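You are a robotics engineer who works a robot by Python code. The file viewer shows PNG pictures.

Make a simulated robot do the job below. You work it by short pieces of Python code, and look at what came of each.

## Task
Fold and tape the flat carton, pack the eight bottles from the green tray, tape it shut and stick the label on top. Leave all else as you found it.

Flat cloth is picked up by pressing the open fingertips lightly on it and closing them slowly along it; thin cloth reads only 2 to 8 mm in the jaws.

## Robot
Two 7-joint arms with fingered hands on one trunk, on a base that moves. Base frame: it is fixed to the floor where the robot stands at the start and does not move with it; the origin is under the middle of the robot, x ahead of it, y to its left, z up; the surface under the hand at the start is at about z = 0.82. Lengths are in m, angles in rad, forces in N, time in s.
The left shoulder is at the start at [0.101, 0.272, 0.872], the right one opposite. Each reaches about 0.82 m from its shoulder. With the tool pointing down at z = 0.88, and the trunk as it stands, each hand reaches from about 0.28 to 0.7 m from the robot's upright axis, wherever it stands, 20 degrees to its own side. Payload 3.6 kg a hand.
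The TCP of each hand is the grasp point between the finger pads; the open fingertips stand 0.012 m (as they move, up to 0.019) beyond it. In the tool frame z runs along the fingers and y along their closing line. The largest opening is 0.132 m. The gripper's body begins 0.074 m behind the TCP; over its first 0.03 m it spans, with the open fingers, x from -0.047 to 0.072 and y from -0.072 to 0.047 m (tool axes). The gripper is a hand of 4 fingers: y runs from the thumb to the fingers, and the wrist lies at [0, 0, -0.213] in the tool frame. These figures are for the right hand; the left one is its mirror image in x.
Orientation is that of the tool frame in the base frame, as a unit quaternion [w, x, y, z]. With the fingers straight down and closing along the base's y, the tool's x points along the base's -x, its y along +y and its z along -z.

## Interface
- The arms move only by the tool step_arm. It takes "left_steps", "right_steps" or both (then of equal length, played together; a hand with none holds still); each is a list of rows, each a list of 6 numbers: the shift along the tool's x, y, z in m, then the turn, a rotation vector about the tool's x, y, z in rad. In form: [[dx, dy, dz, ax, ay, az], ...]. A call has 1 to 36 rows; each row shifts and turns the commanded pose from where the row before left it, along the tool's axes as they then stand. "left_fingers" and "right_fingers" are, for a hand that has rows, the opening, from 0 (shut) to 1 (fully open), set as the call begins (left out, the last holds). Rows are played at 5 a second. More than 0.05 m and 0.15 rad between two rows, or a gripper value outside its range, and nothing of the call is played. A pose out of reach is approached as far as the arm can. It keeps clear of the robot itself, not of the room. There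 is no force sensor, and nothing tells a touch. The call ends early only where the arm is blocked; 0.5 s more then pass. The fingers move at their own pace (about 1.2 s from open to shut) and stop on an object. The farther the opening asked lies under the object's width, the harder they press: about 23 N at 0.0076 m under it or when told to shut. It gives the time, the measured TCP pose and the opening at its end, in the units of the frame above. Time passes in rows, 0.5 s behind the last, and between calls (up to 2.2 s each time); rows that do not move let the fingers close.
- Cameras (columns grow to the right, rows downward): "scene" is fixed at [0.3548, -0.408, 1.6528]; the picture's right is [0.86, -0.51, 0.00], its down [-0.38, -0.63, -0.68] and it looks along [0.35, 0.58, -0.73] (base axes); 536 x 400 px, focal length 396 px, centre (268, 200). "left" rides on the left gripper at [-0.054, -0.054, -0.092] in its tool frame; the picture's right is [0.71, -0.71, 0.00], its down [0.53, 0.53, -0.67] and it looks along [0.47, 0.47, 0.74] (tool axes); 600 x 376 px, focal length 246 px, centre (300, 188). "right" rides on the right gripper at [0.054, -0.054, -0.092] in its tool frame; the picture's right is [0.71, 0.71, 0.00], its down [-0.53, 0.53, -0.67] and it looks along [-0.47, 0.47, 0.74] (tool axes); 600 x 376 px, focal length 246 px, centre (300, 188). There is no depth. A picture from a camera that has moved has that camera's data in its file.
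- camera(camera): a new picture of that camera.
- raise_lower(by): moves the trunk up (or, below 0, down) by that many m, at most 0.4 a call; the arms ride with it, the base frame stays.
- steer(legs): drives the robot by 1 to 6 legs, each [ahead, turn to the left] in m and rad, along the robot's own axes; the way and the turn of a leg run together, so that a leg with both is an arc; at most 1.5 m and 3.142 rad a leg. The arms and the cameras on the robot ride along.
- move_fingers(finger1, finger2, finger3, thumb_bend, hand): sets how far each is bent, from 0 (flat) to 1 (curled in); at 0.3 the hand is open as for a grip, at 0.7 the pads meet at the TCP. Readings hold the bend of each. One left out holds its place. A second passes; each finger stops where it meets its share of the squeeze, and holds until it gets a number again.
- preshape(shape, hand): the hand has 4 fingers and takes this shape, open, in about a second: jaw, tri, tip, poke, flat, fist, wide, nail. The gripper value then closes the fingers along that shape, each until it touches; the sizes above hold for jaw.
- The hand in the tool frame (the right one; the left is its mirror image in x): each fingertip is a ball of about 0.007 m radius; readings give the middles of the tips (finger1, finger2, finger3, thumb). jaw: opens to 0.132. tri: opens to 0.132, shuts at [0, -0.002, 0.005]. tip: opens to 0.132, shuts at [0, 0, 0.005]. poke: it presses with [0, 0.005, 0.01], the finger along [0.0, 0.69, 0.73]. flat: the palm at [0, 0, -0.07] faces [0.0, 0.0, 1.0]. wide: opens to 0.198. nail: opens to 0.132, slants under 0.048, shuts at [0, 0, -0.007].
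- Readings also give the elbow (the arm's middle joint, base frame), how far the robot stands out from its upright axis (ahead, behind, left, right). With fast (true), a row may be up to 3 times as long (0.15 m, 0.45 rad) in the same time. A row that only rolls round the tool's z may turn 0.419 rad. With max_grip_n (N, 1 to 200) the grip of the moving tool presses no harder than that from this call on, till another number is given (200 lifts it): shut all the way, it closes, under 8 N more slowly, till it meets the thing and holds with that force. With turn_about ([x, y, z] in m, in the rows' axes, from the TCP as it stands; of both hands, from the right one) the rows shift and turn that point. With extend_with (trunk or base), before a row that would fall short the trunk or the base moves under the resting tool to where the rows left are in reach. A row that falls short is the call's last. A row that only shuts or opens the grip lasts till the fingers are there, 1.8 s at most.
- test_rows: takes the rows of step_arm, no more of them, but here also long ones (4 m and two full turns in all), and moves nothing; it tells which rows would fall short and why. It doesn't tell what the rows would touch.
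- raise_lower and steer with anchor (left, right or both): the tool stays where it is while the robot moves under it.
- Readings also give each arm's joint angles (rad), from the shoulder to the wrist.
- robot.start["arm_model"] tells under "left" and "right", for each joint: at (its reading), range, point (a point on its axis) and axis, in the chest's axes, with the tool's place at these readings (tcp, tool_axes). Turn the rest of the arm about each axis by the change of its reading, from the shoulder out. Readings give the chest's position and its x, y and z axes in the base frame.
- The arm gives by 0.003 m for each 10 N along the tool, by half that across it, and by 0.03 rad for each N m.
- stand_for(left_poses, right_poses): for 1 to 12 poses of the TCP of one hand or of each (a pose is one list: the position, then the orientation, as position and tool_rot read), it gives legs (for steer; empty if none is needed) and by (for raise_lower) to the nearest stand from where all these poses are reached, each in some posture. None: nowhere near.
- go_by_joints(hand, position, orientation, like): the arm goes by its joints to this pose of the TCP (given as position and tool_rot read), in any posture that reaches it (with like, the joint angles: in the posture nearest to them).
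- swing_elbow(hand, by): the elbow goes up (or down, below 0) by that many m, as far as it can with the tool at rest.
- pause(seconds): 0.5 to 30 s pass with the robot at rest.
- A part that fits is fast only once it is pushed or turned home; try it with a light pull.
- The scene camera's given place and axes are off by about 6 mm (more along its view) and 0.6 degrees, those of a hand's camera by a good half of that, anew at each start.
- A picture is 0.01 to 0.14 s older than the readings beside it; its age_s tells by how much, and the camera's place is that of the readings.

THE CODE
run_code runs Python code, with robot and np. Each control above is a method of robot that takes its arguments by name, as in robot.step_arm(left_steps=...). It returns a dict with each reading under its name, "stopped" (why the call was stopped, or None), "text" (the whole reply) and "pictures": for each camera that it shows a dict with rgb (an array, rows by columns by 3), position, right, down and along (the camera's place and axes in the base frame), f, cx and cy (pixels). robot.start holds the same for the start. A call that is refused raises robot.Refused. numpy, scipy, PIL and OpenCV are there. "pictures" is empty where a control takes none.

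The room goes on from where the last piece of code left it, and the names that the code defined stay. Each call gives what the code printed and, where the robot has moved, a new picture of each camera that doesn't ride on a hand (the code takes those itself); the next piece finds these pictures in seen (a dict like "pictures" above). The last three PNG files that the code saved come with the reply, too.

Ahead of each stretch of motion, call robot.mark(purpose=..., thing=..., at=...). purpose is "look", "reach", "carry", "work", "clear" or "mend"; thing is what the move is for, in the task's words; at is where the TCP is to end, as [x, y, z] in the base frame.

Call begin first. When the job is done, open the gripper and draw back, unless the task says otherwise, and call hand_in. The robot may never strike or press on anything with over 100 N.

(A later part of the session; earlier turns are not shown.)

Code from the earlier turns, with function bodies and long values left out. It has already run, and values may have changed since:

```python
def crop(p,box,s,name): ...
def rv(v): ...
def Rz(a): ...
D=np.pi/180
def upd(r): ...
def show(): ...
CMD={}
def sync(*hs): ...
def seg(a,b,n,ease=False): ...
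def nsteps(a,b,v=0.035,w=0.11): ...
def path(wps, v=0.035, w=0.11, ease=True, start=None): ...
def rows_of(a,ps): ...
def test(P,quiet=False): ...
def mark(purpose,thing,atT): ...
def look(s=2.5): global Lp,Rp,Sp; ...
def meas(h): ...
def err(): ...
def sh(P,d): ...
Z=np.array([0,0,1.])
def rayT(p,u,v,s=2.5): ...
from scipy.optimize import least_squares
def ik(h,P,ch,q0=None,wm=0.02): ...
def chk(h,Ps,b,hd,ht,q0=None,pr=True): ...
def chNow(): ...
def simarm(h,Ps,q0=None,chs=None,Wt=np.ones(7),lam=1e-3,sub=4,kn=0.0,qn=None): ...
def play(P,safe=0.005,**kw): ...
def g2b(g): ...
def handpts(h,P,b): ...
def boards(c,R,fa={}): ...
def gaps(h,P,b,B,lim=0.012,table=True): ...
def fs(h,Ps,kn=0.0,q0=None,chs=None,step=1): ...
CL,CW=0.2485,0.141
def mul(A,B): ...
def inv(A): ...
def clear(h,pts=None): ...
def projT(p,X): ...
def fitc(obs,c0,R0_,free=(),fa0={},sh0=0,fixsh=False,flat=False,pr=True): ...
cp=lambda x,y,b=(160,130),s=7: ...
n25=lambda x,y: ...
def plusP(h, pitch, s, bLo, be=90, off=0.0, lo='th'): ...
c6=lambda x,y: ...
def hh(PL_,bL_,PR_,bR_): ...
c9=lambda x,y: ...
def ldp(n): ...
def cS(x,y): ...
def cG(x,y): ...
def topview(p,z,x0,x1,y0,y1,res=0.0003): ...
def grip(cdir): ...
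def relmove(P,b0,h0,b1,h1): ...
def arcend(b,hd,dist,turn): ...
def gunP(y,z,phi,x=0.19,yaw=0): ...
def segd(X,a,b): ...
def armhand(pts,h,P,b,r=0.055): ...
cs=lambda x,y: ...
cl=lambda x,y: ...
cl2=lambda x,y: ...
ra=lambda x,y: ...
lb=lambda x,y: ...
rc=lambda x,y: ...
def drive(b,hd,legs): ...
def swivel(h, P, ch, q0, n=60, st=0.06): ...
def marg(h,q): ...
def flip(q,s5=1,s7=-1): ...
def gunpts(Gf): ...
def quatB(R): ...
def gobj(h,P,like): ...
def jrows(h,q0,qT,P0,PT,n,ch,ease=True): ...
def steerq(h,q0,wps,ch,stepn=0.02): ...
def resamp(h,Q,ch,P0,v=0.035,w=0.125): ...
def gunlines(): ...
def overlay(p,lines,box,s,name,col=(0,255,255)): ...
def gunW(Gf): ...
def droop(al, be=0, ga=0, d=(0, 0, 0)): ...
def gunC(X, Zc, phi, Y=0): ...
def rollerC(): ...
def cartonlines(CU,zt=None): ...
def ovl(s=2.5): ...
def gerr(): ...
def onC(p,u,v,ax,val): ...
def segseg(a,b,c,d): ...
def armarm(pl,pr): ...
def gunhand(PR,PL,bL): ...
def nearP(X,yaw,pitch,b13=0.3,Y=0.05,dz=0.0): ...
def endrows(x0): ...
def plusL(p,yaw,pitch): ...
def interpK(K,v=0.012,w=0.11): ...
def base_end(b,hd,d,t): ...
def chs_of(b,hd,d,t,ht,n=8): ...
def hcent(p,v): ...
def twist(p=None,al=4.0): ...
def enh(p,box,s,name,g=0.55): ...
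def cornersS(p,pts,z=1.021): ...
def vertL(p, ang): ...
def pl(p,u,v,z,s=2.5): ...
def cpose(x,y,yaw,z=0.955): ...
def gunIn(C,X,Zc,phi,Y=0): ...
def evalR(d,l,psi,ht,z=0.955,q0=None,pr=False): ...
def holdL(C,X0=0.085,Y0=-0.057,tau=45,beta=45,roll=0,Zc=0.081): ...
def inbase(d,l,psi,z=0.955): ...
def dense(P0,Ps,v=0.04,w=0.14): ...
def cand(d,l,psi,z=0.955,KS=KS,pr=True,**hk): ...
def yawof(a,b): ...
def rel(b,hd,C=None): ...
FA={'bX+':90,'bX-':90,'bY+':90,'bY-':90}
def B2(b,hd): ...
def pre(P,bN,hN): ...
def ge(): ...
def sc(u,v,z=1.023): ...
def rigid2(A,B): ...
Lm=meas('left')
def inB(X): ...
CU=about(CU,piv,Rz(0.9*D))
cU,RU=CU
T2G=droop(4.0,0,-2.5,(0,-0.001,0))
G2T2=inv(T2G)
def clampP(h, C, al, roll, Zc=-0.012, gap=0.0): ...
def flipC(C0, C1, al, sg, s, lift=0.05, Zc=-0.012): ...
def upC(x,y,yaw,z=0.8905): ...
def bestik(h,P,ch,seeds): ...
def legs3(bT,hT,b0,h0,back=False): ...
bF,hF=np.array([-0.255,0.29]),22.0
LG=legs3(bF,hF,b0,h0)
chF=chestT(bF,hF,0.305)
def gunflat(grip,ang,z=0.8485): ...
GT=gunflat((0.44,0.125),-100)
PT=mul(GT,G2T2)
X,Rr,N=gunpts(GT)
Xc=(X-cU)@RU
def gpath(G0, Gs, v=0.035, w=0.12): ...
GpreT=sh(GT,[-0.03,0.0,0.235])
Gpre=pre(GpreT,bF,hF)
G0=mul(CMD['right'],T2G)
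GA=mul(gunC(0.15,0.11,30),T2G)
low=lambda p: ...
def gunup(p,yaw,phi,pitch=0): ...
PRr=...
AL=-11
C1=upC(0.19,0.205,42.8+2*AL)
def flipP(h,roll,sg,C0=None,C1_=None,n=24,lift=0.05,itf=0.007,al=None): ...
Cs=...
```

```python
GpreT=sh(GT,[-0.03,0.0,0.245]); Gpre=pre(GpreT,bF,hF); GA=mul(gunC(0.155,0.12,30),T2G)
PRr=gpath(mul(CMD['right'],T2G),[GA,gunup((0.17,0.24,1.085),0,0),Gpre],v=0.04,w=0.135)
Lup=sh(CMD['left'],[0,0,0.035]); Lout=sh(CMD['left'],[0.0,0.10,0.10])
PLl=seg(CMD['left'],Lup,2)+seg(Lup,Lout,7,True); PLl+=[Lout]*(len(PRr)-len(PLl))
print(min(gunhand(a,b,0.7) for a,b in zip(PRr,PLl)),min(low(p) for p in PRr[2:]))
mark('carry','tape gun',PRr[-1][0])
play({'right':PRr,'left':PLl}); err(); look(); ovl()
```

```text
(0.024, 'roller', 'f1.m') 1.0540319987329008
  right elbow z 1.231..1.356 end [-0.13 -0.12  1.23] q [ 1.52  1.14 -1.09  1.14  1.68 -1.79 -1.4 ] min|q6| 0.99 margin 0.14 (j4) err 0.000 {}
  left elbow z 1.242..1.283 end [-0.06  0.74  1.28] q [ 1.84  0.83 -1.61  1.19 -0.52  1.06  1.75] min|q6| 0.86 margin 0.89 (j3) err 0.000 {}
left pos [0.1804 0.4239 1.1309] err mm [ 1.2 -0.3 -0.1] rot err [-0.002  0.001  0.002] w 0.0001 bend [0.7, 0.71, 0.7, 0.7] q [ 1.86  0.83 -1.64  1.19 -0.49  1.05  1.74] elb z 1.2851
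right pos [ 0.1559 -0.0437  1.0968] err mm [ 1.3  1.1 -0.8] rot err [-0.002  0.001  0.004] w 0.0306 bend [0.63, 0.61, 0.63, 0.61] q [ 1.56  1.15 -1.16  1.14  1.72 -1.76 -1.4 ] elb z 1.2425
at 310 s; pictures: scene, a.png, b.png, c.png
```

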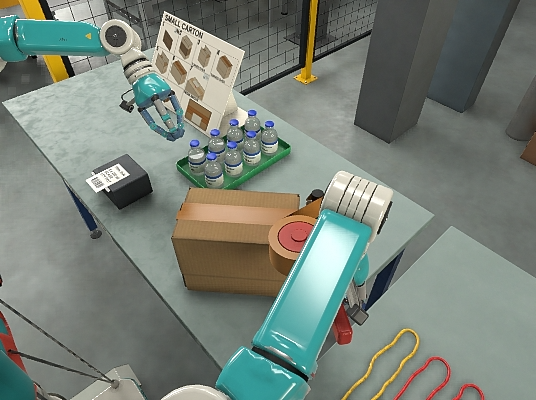

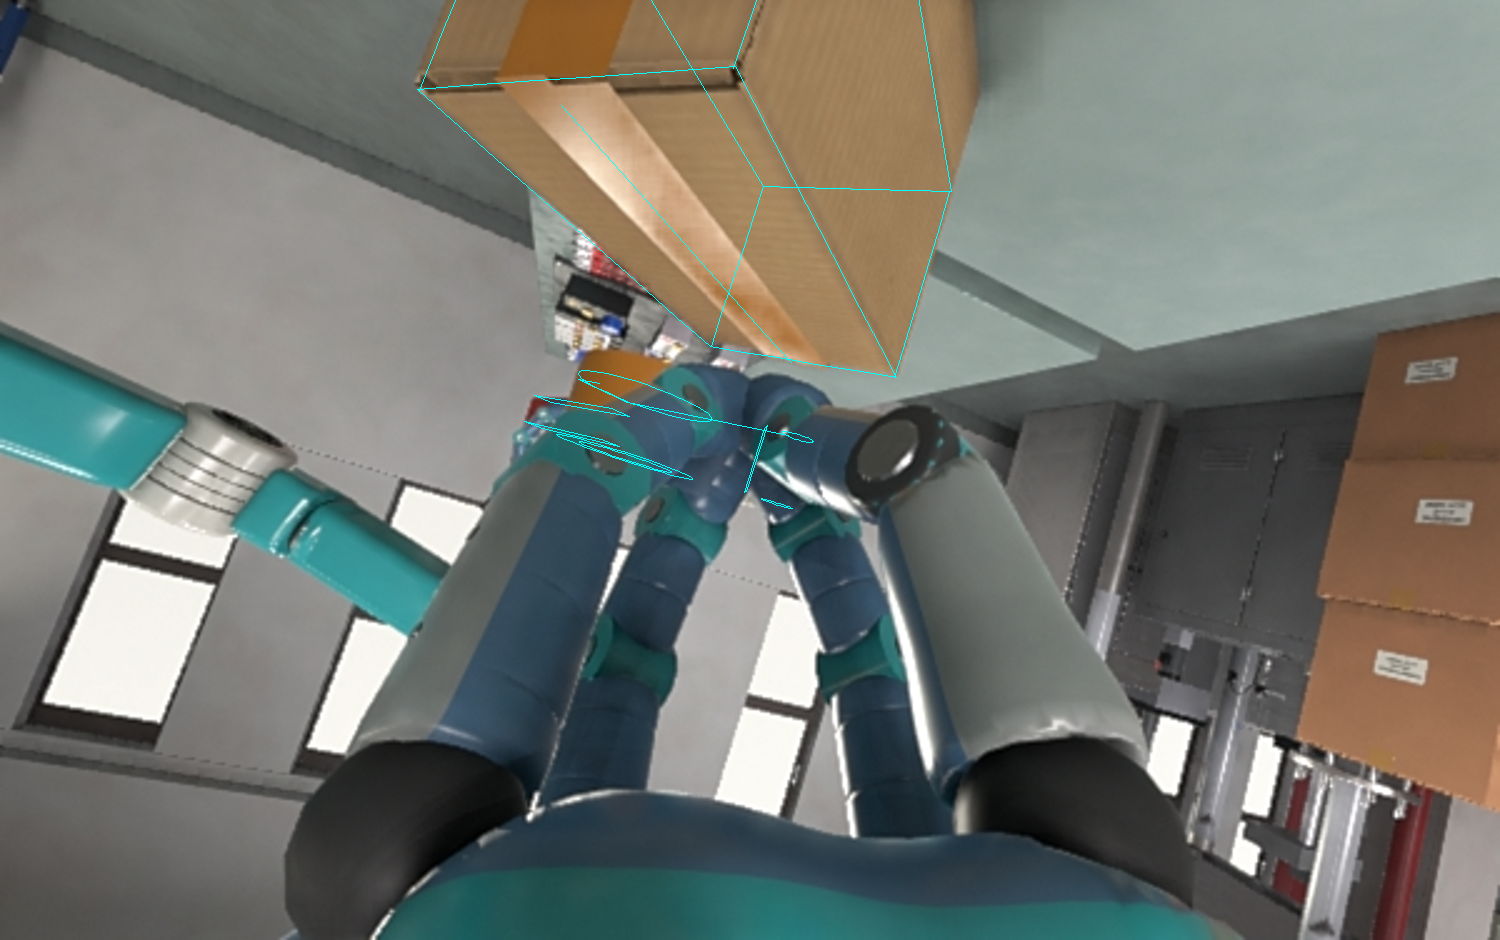

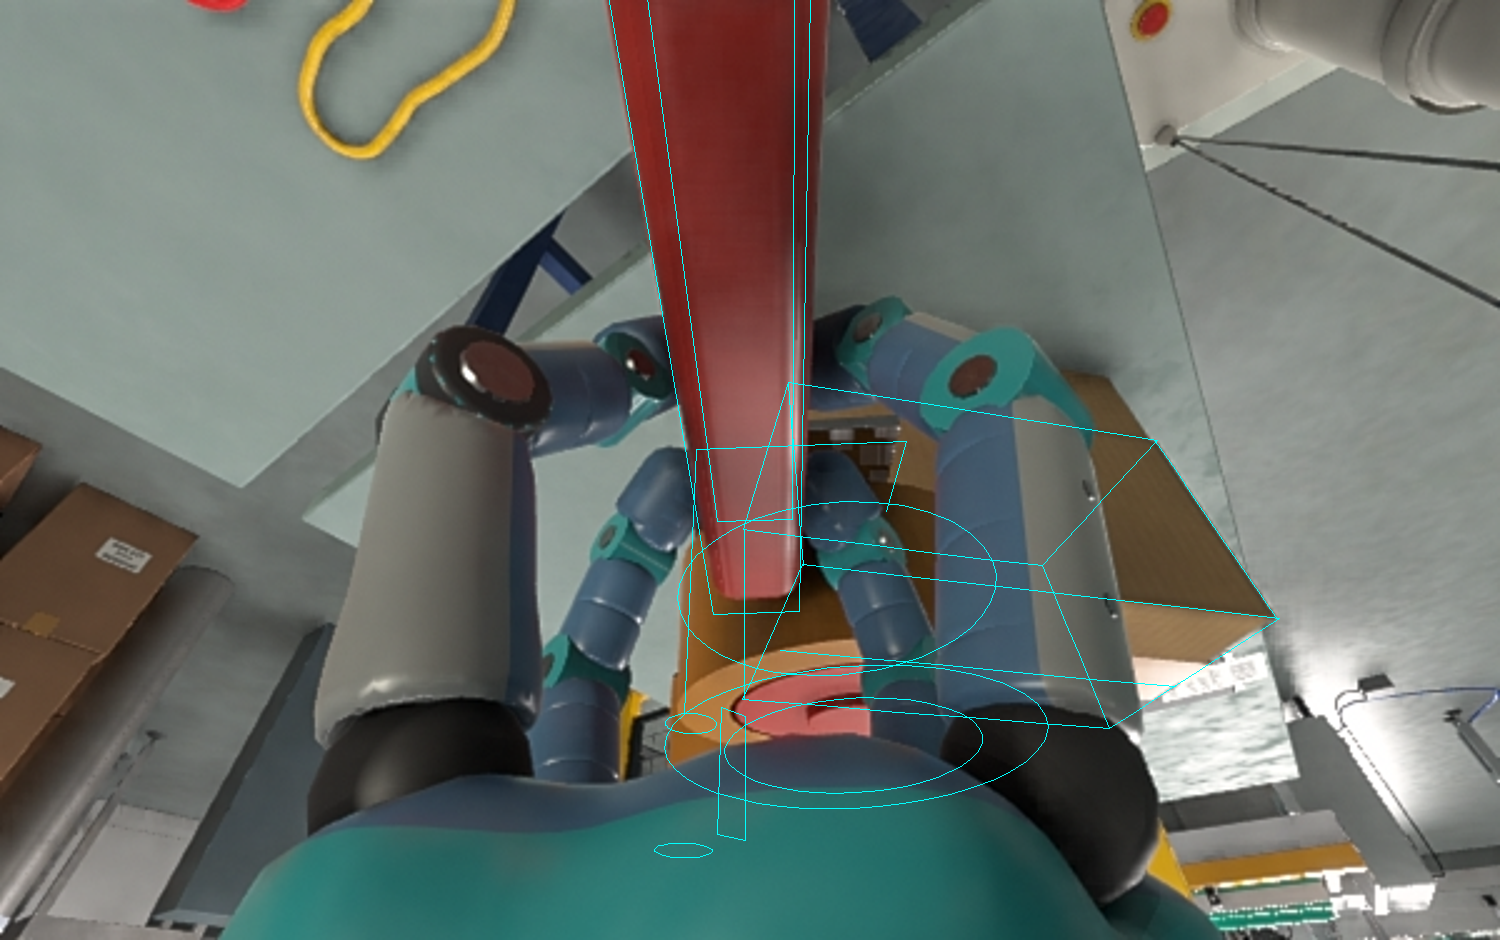

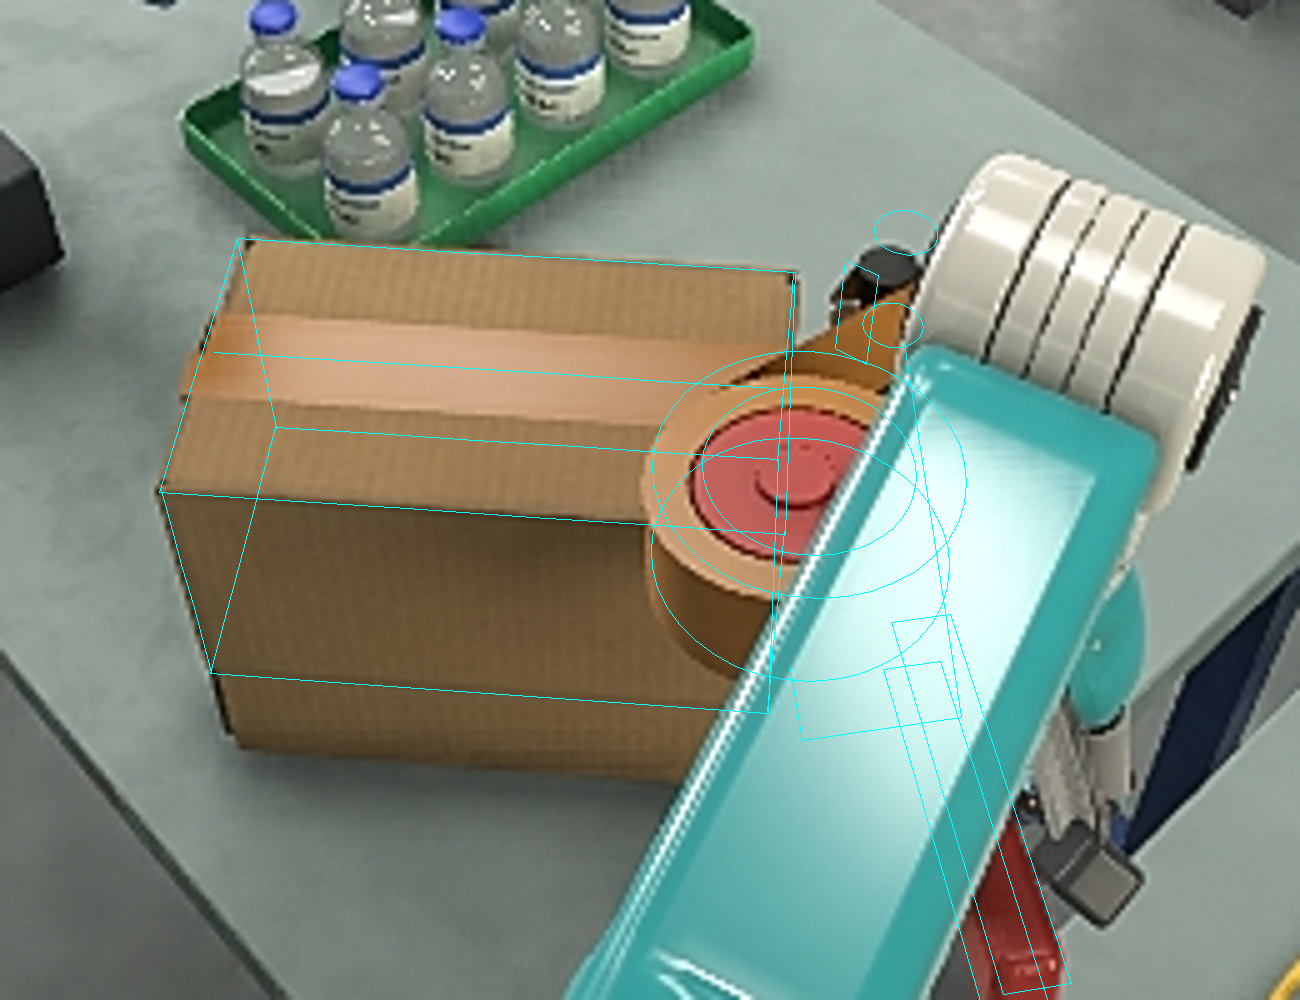

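```python
mark('carry','tape gun',mul(GpreT,G2T2)[0])
r=upd(robot.steer(legs=[[d_,t_*D] for d_,t_ in LG])); sync(); show(); look(); ovl(); crop(Sp,(230,100,430,280),6,'c.png')
```

```text
left T [0.2534 0.5517 1.1317] z [ 0.2779 -0.6512 -0.7062] x [0.9591 0.1474 0.2416] q [ 1.86  0.84 -1.64  1.2  -0.49  1.05  1.74] w 0.0001 elbow [-0.0873  0.7509  1.2872]
right T [0.4156 0.112  1.0984] z [ 0.016   0.0709 -0.9974] x [-0.844  -0.5339 -0.0515] q [ 1.56  1.15 -1.16  1.14  1.72 -1.76 -1.4 ] w 0.0306 elbow [ 0.185  -0.0677  1.2386]
stopped None t 315.2 base [-0.247   0.2798  0.    ] 21.345073220022332 chest [-0.2412  0.2829  1.1544] [ 0.837  0.547 -0.028] [0.613, 0.26, 0.457, 0.544] [-0.431, 0.245]
at 315 s; pictures: scene, a.png, b.png, c.png
```

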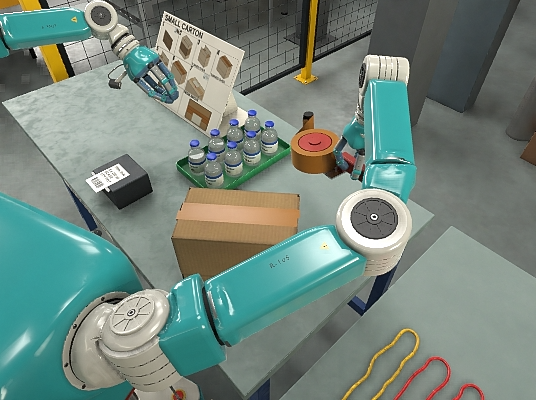

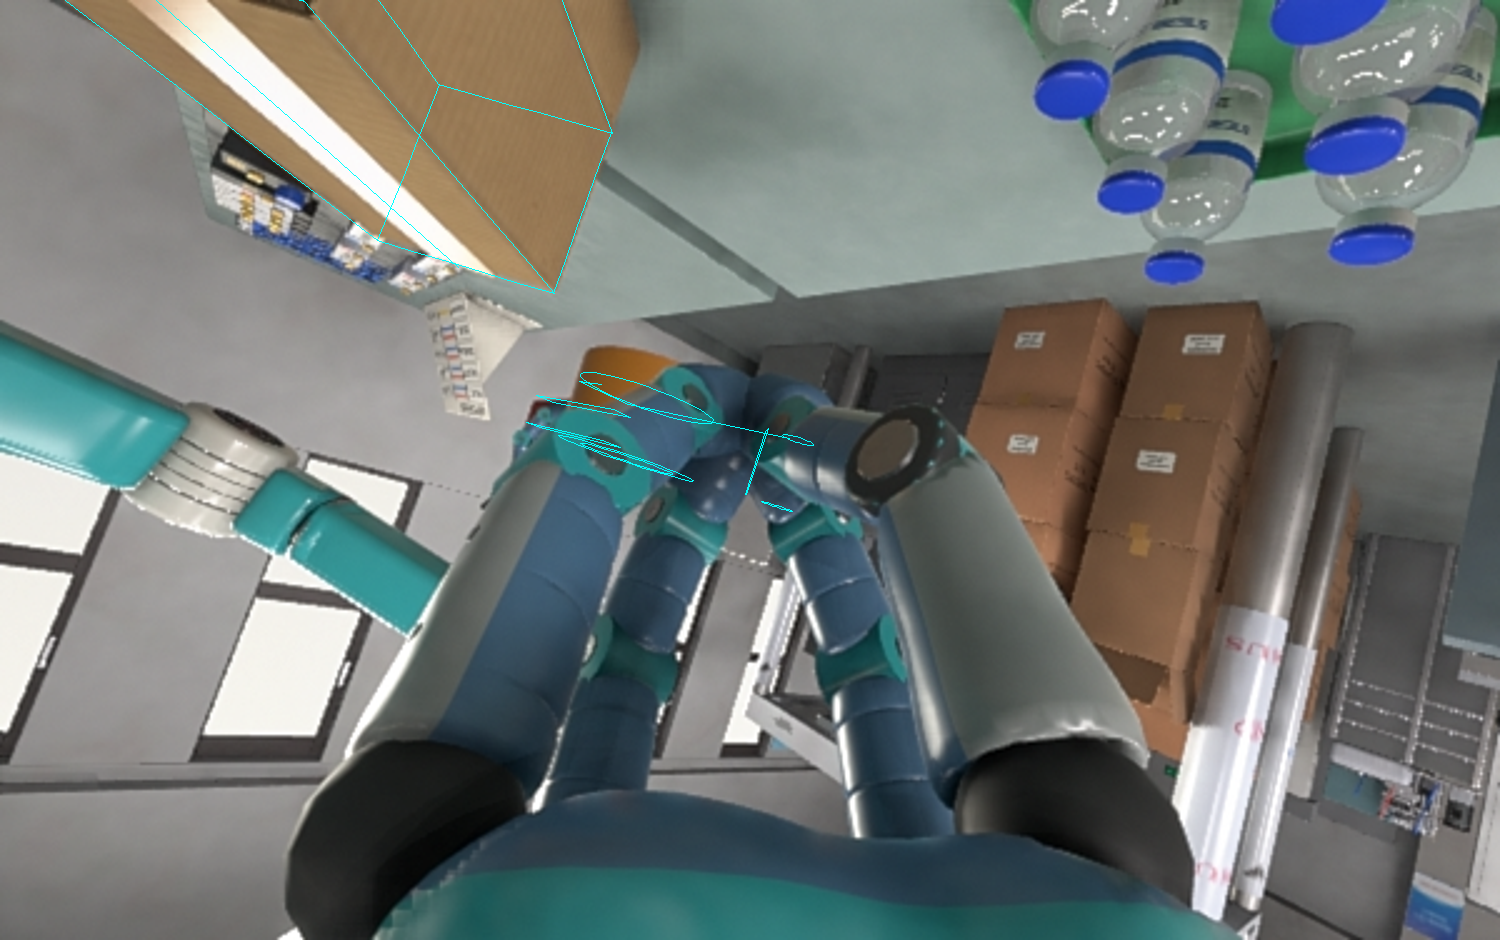

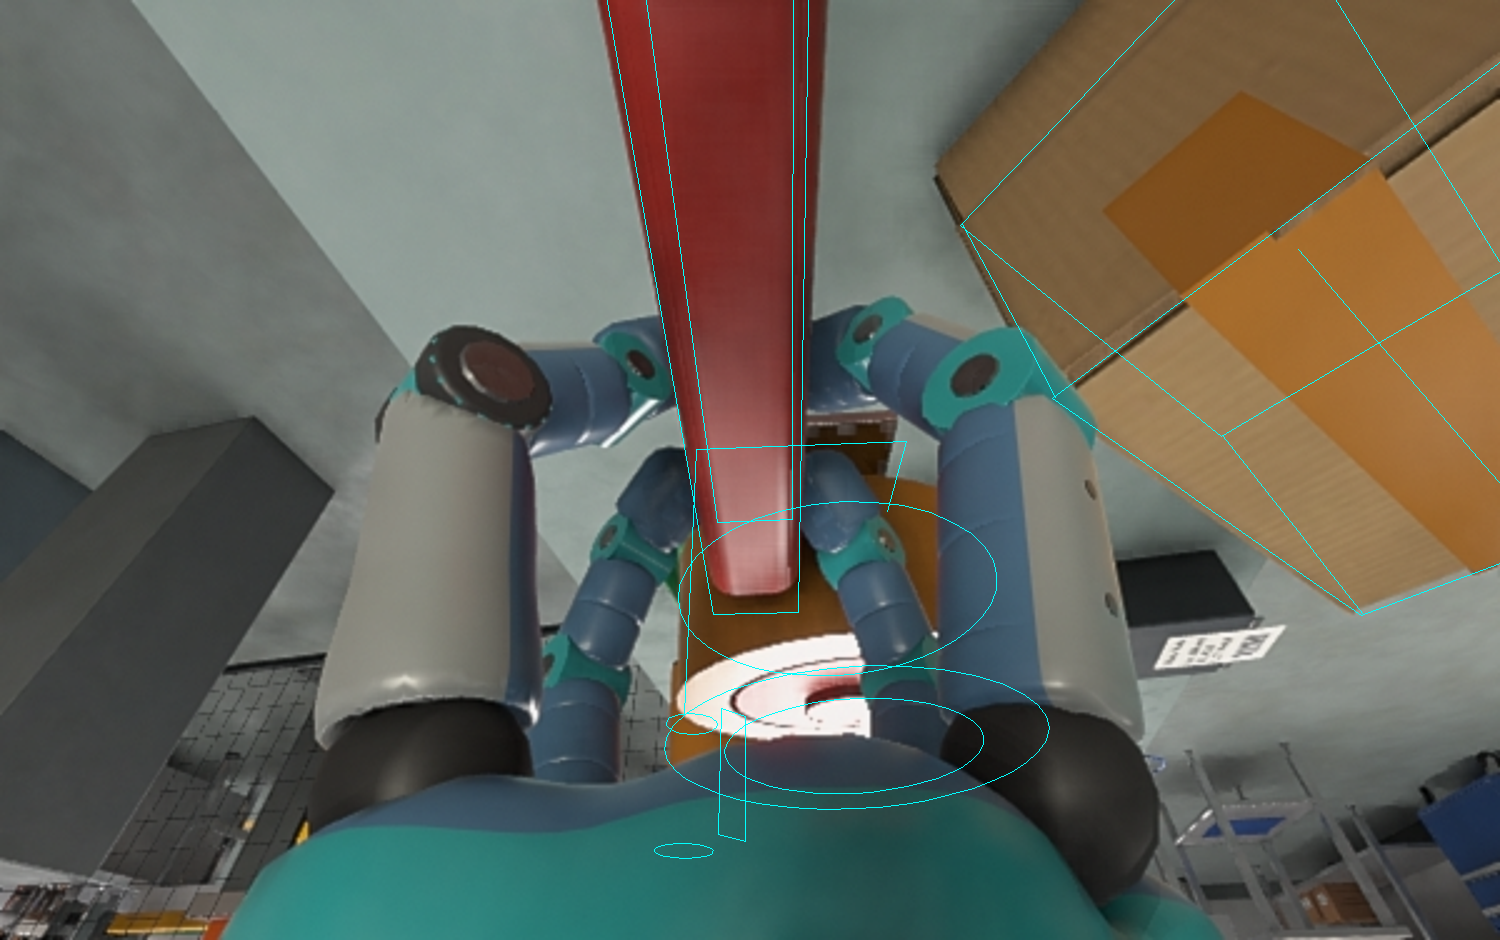

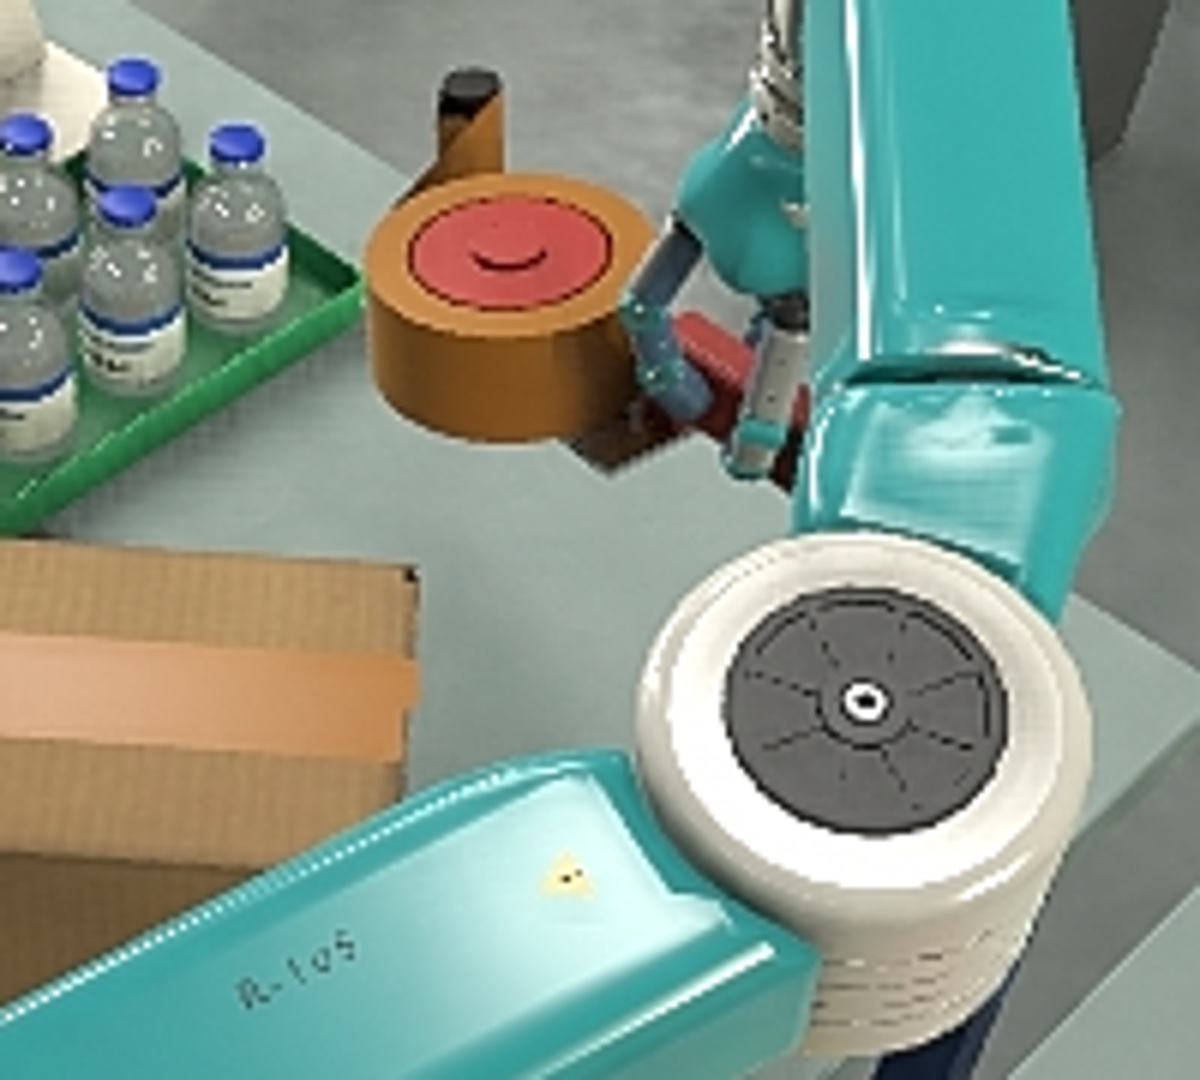

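```python
M=meas('right')
obs=[(Sp,(230+471/6,100+85/6),(0,0,-0.027)),(Sp,(230+510/6,100+256/6),(0.105,0.0617,-0.024)),(Rp,(897/2.5,413/2.5),(0.175,0.075,0.027)),(Rp,(755/2.5,594/2.5),(0.16,0.0367,-0.012))]
def f(x):
    Gf=mul(M,droop(x[0],x[1],x[2],(0,-0.001,x[3]))); return np.concatenate([projT(p,Gf[0]+Gf[1]@np.array(L))-np.array(uv) for p,uv,L in obs]+[[x[3]*500,x[1]*0.2]])
s=least_squares(f,[4,0,-2.5,0],x_scale=[1,1,1,0.001]); print(s.x,np.round(s.fun,1))
T2G=droop(s.x[0],s.x[1],s.x[2],(0,-0.001,s.x[3])); G2T2=inv(T2G); ovl(); W=gunW(mul(M,T2G)); overlay(Sp,W,(230,100,430,280),6,'c.png')
tp=[oT for oT in (onC(Rp,*uv) if False else None for uv in [])]
def onplane(p,u,v,C,ax,val,s=2.5):
    o,d=rayT(p,u,v,s); o=(o-C[0])@C[1]; d=d@C[1]; return o+d*(val-o[ax])/d[ax]
print([np.round(onplane(Rp,u,v,CU,0,-0.125),3) for u,v in ((1103,210),(1241,91),(1180,292),(1370,158))])
```

```text
[13.4465  2.3033 -3.5143 -0.0009] [ 0.2  0.9  0.8  0.2 -1.2  2.4  2.3 -1.4 -0.5  0.5]
[array([-0.125, -0.025,  0.005]), array([-0.125,  0.022,  0.008]), array([-0.125, -0.025,  0.063]), array([-0.125,  0.022,  0.066])]
at 315 s; pictures: a.png, b.png, c.png
```

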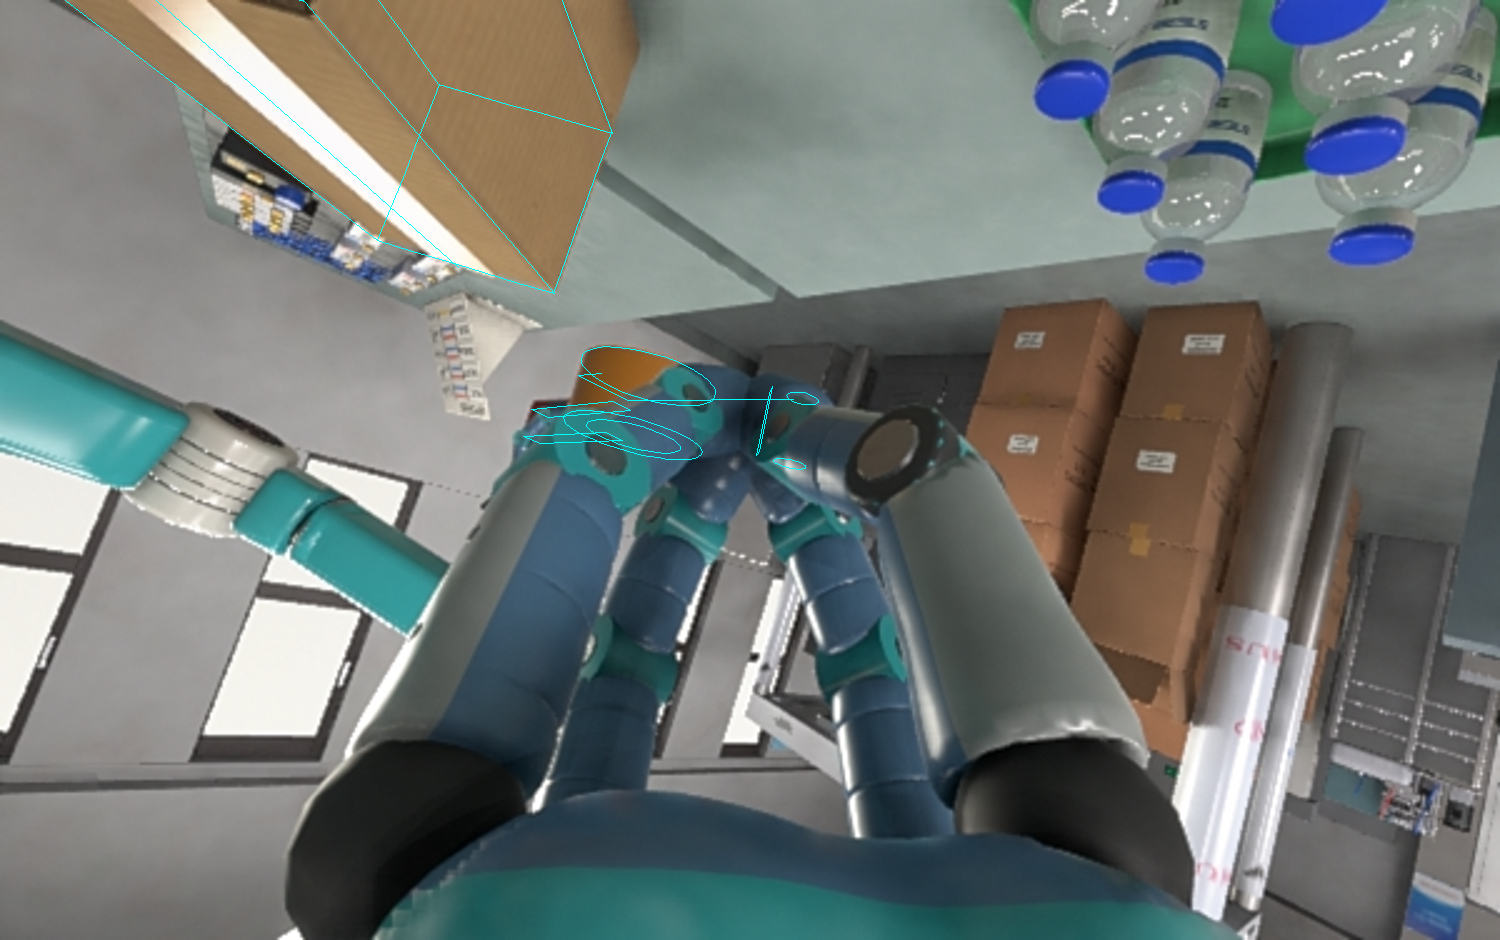

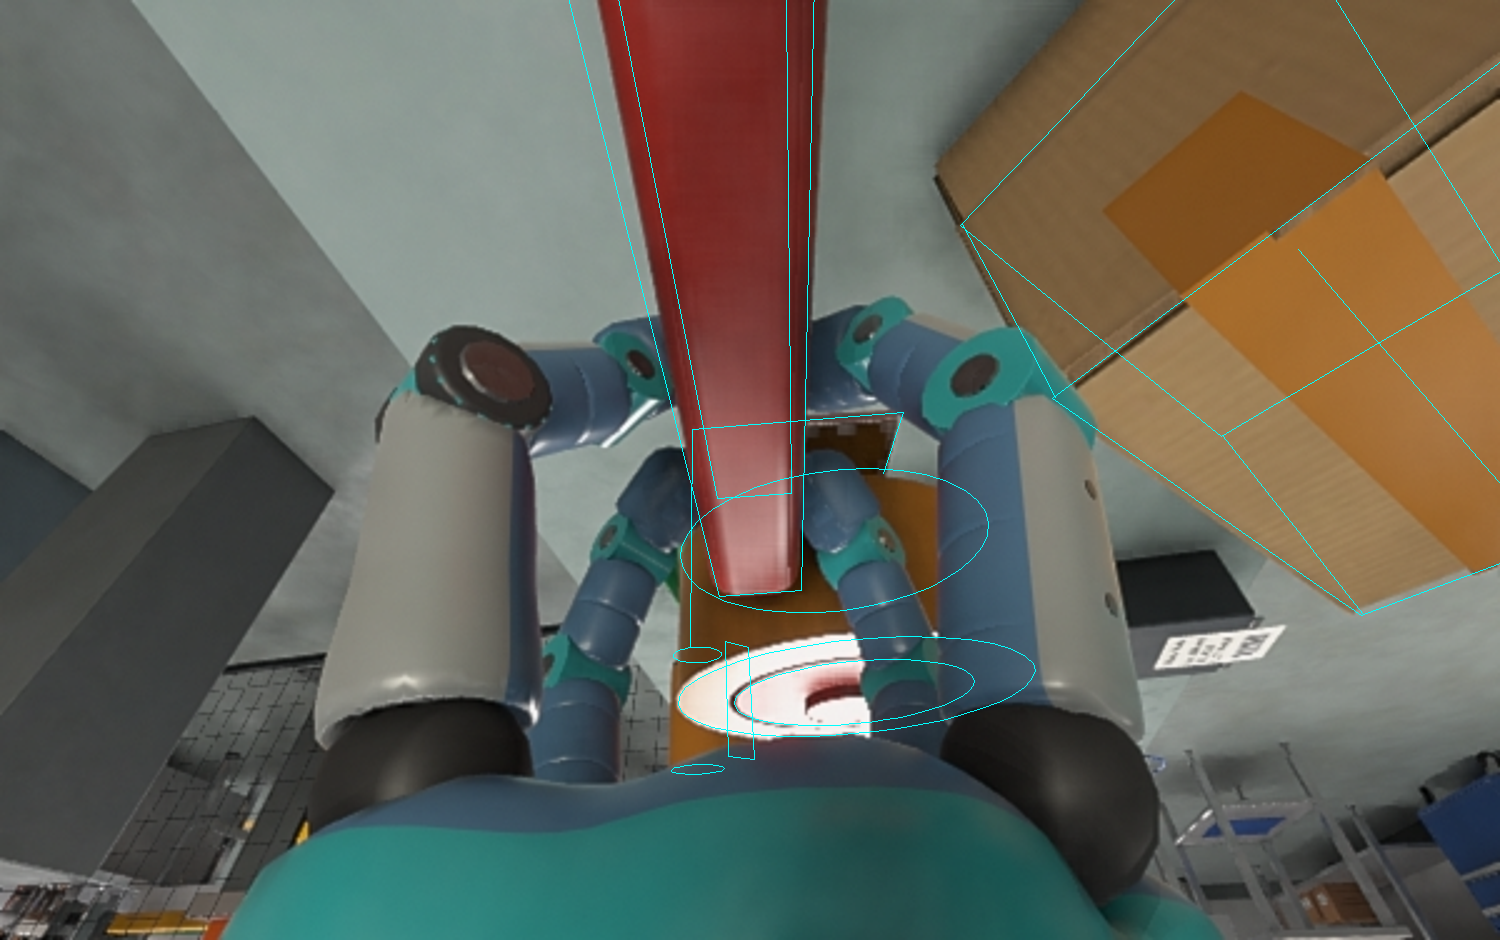

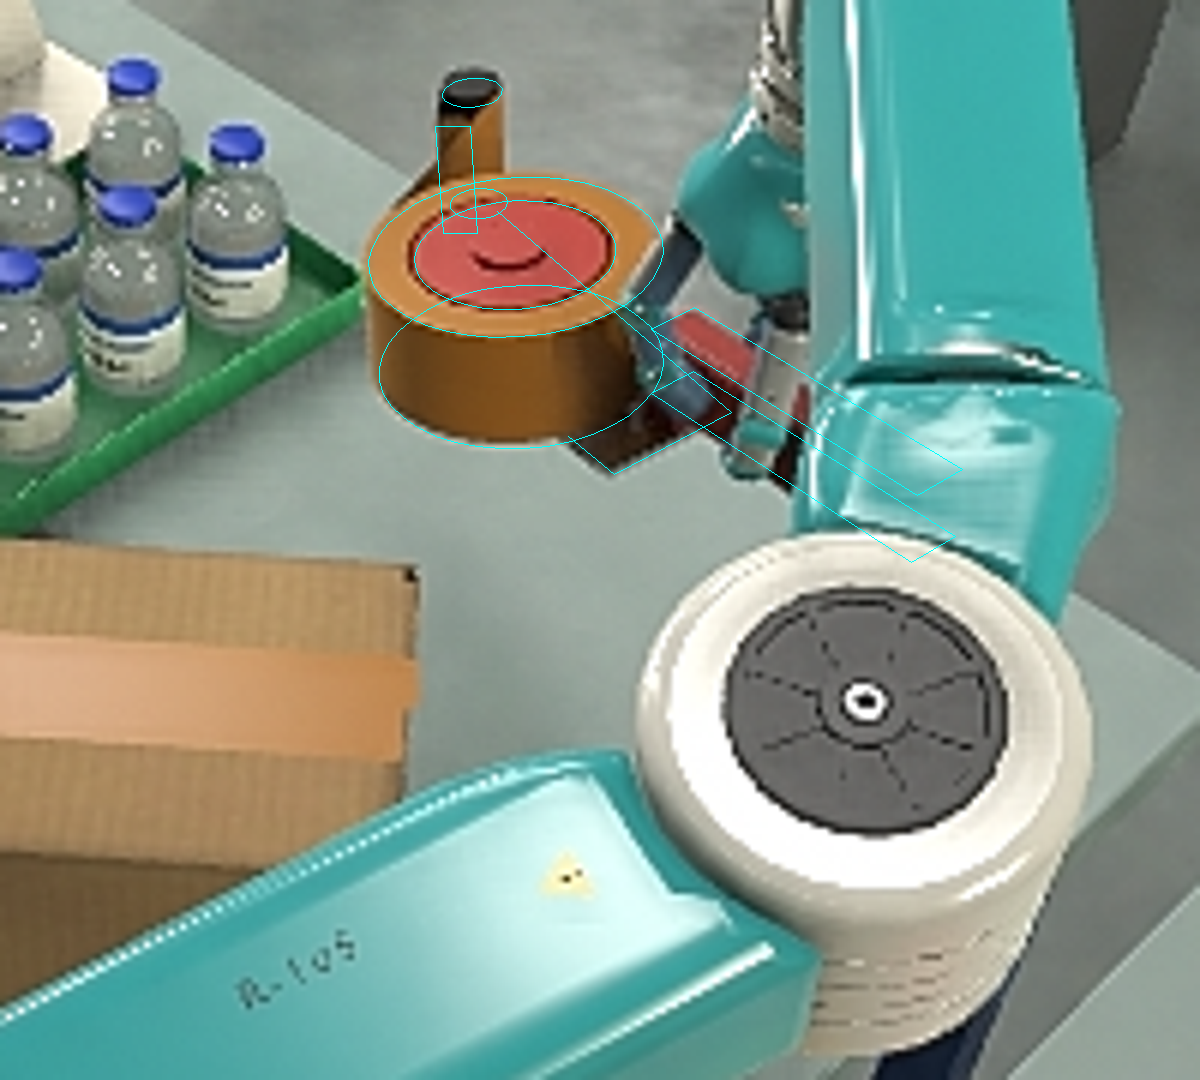

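```python
T2Gs=droop(9.0,1.5,-3.5,(0,-0.001,-0.0005))
GT=gunflat((0.445,0.125),-100,0.8495); PT=mul(GT,inv(T2Gs)); print(PT[0],PT[1][:,2])
PR=path({'right':[sh(PT,[0,0,0.06]),PT]},v=[0.03,0.011])['right']; oR=fs('right',PR,step=3)
Lpre=clampP('left',CU,AL,0,gap=0.03); 
for mid in ([0.0,0.02,0.12],):
    PL=path({'left':[sh(Lpre,mid),Lpre]},v=[0.035,0.03])['left']; oL=fs('left',PL,step=2); print([gaps('left',p,0.5,boards(cU,RU,FA),0.02) for p in PL[::2]])
    print(test({'left':PL}))
for sg in (1,-1):
    Ps,Cs=flipP('left',0,sg); o=simarm('left',Ps,q0=oL[-1][0]); print(sg,np.round(o[-1][0],2),[round(min(clear('left',x[1]).values()),3) for x in o[::3]])
    r=robot.test_rows(left_steps=rows_of(CMD['left'],[PL[len(PL)//2],PL[-1]]+Ps)); print(r['text'][:300])
```

```text
[0.4455 0.1241 0.8531] [ 0.0027  0.1584 -0.9874]
0 [0.418 0.113 1.081] q [ 1.52  1.15 -1.16  1.15  1.72 -1.71 -1.4 ] elb [ 0.19 -0.07  1.23] wr [0.42 0.1  1.24] {} 
3 [0.433 0.119 0.989] q [ 1.36  1.1  -1.17  1.13  1.7  -1.53 -1.44] elb [ 0.19 -0.07  1.19] wr [0.43 0.1  1.15] {} 
6 [0.445 0.124 0.913] q [ 1.25  1.01 -1.19  1.02  1.69 -1.39 -1.51] elb [ 0.2  -0.05  1.15] wr [0.45 0.1  1.07] {} 
9 [0.445 0.124 0.883] q [ 1.21  0.98 -1.2   0.99  1.68 -1.34 -1.53] elb [ 0.2  -0.05  1.13] wr [0.45 0.1  1.04] {} 
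12 [0.445 0.124 0.853] q [ 1.17  0.94 -1.2   0.95  1.67 -1.29 -1.55] elb [ 0.19 -0.04  1.12] wr [0.45 0.1  1.01] {} 
0 [0.241 0.539 1.127] q [ 1.83  0.89 -1.63  1.32 -0.47  0.95  1.77] elb [-0.1   0.77  1.28] wr [0.19 0.65 1.23] {} 
2 [0.201 0.499 1.112] q [ 1.74  1.01 -1.58  1.65 -0.41  0.65  1.81] elb [-0.13  0.8   1.26] wr [0.15 0.62 1.19] {} 
4 [0.151 0.449 1.092] q [ 1.55  1.07 -1.48  1.99 -0.34  0.28  1.78] elb [-0.15  0.82  1.22] wr [0.09 0.58 1.14] {} 
6 [0.105 0.403 1.075] q [ 1.26  1.01 -1.33  2.23 -0.36 -0.04  1.7 ] elb [-0.15  0.83  1.15] wr [0.03 0.54 1.09] {} 
8 [0.075 0.372 1.063] q [ 1.04  0.9  -1.27  2.33 -0.45 -0.22  1.65] elb [-0.16  0.82  1.08] wr [-0.01  0.51  1.06] {} 
10 [0.075 0.365 1.018] q [ 0.9   0.83 -1.27  2.26 -0.55 -0.17  1.6 ] elb [-0.17  0.8   1.03] wr [-0.01  0.5   1.02] {} 
12 [0.075 0.355 0.961] q [ 0.72  0.73 -1.24  2.13 -0.67 -0.07  1.54] elb [-0.19  0.78  0.98] wr [-0.01  0.49  0.96] {'stand': 0.063} 
13 [0.075 0.352 0.943] q [ 0.66  0.69 -1.22  2.09 -0.7  -0.03  1.51] elb [-0.2   0.77  0.96] wr [-0.01  0.49  0.94] {'stand': 0.055} 
[{}, {}, {}, {}, {}, {}, {}]
14 rows; every row is in reach
left fingertips at the last pose, as now bent (base frame): [[0.456, 0.18, 0.943], [0.459, 0.184, 0.948], [0.464, 0.188, 0.943], [0.459, 0.184, 0.939]]
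True
1 [ 0.88  0.53 -1.41  1.74  1.05  0.22  3.  ] [np.float64(0.05), np.float64(0.08), np.float64(0.091), np.float64(0.084), np.float64(0.071), np.float64(0.066), np.float64(0.06), np.float64(0.049), np.float64(0.03)]
every row is in reach
left fingertips at the last pose, as now bent (base frame): [[0.536, 0.176, 0.902], [0.531, 0.173, 0.897], [0.528, 0.168, 0.902], [0.531, 0.173, 0.906]]
-1 [ 1.11  0.54 -1.69  1.74 -1.68 -0.47 -0.37] [np.float64(0.05), np.float64(0.072), np.float64(0.075), np.float64(0.061), np.float64(0.045), np.float64(0.042), np.float64(0.044), np.float64(0.044), np.float64(0.035)]
every row is in reach
left fingertips at the last pose, as now bent (base frame): [[0.536, 0.176, 0.902], [0.531, 0.173, 0.897], [0.528, 0.168, 0.902], [0.531, 0.173, 0.906]]
at 315 s; pictures: scene
```

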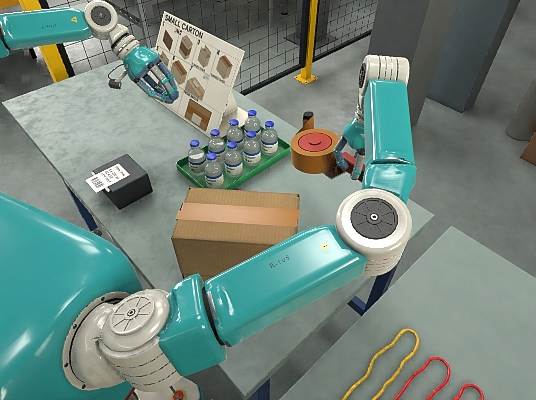

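```python
RT_=0.0466
def clampP(h,C,al,roll,Zc=-0.012,gap=0.0,Yc=0.012):
    s=1 if h=='left' else -1; z=Rz(al*D)@np.array([-s,0,0.]); R=np.stack([np.cross(Z,z),Z,z],1)@Rz(roll*D)
    tips=np.array([[RT_,0,0.005],[0,RT_,0.005],[-RT_,0,0.005],[0,-RT_,0.005]])@R.T; i=np.argsort(s*tips[:,0])[:2]; m=tips[i].mean(0)
    return mul(C,(np.array([s*(CL/2+0.0015+0.007+gap),-s*Yc,Zc])-m,R))
C1=upC(0.185,0.195,42.8+2*AL)
for roll in (45,-45):
    Lpre=clampP('left',CU,AL,roll,gap=0.03); PL=path({'left':[sh(Lpre,[0,0.02,0.12]),Lpre]},v=[0.035,0.03])['left']; oL=simarm('left',PL)
    Ps,Cs=flipP('left',roll,-1); o=simarm('left',Ps,q0=oL[-1][0]); print('L',roll,'cam',np.round(handpts('left',Ps[0],0.46)[0][-3]-Ps[0][0],3),np.round(o[0][0],2),np.round(o[-1][0],2),[round(min(clear('left',x[1]).values()),3) for x in o[::3]],gaps('left',Ps[-1],0.46,{},0.05))
    r=robot.test_rows(left_steps=rows_of(CMD['left'],[PL[len(PL)//2],PL[-1]]+Ps)); print(r['text'][:100])
    Ps,Cs=flipP('right',roll,-1); q=ik('right',Ps[0],chNow(),np.array([1.2,1.17,-1.6,1.0,0,1.75,1.0]),wm=0.03)[0]; o=simarm('right',Ps,q0=q); X,Rr,N=gunpts(GT)
    dg=[min(np.min(np.linalg.norm(X[:,None]-Y[None],axis=2)-Rr[:,None]-Ry_[None]) for Y,Ry_,_ in [handpts('right',p,0.46)]) for p in [clampP('right',CU,AL,roll,gap=0.03)]+Ps]
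    print('R',roll,'cam',np.round(handpts('right',Ps[0],0.46)[0][-3]-Ps[0][0],3),np.round(o[0][0],2),np.round(o[-1][0],2),min(marg('right',x[0]).min() for x in o),round(min(dg),3),gaps('right',Ps[-1],0.46,{},0.05))
```

```text
L 45 cam [-0.05   0.08  -0.076] [ 1.    0.63 -1.57  2.05 -1.21 -0.37  1.4 ] [ 1.41  0.44 -2.05  1.69 -1.46 -0.81 -1.08] [np.float64(0.062), np.float64(0.086), np.float64(0.083), np.float64(0.065), np.float64(0.046), np.float64(0.041), np.float64(0.043), np.float64(0.048), np.float64(0.045)] {'table': (32, 'f2.p')}
every row is in reach
left fingertips at the last pose, as now bent (base frame): [[0.545, 0.181, 0.
R 45 cam [-0.015 -0.12   0.   ] [ 0.93  1.07 -1.35  0.92  0.02  1.72  1.84] [ 0.34  1.12 -0.62  1.18 -0.38  1.76 -1.2 ] 0.2486226598741379 0.055 {'table': (32, 'f1.p')}
L -45 cam [-0.114  0.04   0.   ] [ 0.69  0.58 -1.25  2.05 -0.31 -0.1   1.89] [ 0.47  0.31 -0.86  1.68 -1.35  0.41 -0.45] [np.float64(0.066), np.float64(0.079), np.float64(0.074), np.float64(0.057), np.float64(0.04), np.float64(0.031), np.float64(0.026), np.float64(0.025), np.float64(0.022)] {'table': (32, 'f1.p')}
every row is in reach
left fingertips at the last pose, as now bent (base frame): [[0.545, 0.181, 0.
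R -45 cam [ 0.05  -0.08  -0.076] [ 0.89  1.06 -1.27  0.92 -0.03  1.73  0.3 ] [ 0.3   1.07 -0.5   1.18 -0.46  1.78 -2.71] 0.22234740475831138 0.035 {'table': (32, 'f2.p')}
at 315 s; pictures: scene
```

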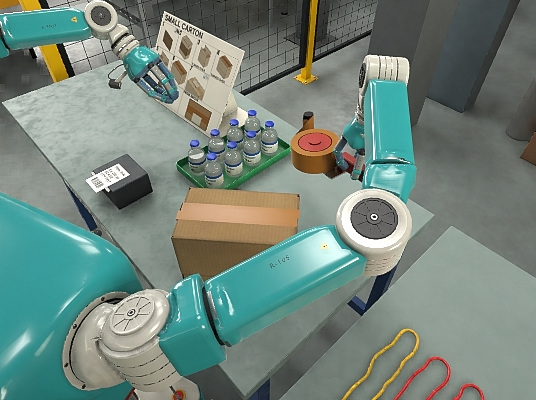

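```python
Lpre=clampP('left',CU,AL,45,gap=0.025)
PL=path({'left':[sh(Lpre,[0,0.02,0.12]),Lpre]},v=[0.035,0.03])['left']
PR=path({'right':[sh(PT,[0,0,0.06]),PT]},v=[0.03,0.009])['right']
n=max(len(PL),len(PR)); PL+=[PL[-1]]*(n-len(PL)); PR=[CMD['right']]*0+PR+[PR[-1]]*(n-len(PR))
print([gaps('left',p,0.46,boards(cU,RU,FA),0.015) for p in PL])
mark('carry','tape gun',PT[0])
play({'left':PL,'right':PR},left_fingers=0.6); err(); look()
T2G=T2Gs; G2T2=inv(T2G); ovl(); overlay(Sp,gunW(GT),(270,140,420,290),7,'c.png')
```

```text
[{}, {}, {}, {}, {}, {}, {}, {}, {}, {}, {}, {}, {}, {}]
  left elbow z 1.004..1.283 end [-0.16  0.78  1.  ] q [ 0.86  0.73 -1.48  2.13 -1.24 -0.28  1.35] min|q6| 0.08 margin 0.13 (j4) err 0.000 {}
  right elbow z 1.109..1.230 end [ 0.19 -0.04  1.11] q [ 1.13  0.93 -1.1   0.94  1.59 -1.33 -1.55] min|q6| 1.33 margin 0.29 (j6) err 0.000 {}
left pos [0.0594 0.3394 0.9413] err mm [ 0.2  0.2 -1.7] rot err [ 0.003 -0.002 -0.005] w 0.0797 bend [0.46, 0.46, 0.46, 0.46] q [ 0.96  0.73 -1.57  2.14 -1.29 -0.36  1.43] elb z 1.0224
right pos [0.4455 0.124  0.8539] err mm [ 0.  -0.2  0.7] rot err [ 0.009 -0.002 -0.001] w 0.0307 bend [0.63, 0.61, 0.63, 0.61] q [ 1.17  0.95 -1.19  0.96  1.67 -1.29 -1.55] elb z 1.1182
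at 319 s; pictures: scene, a.png, b.png, c.png
```

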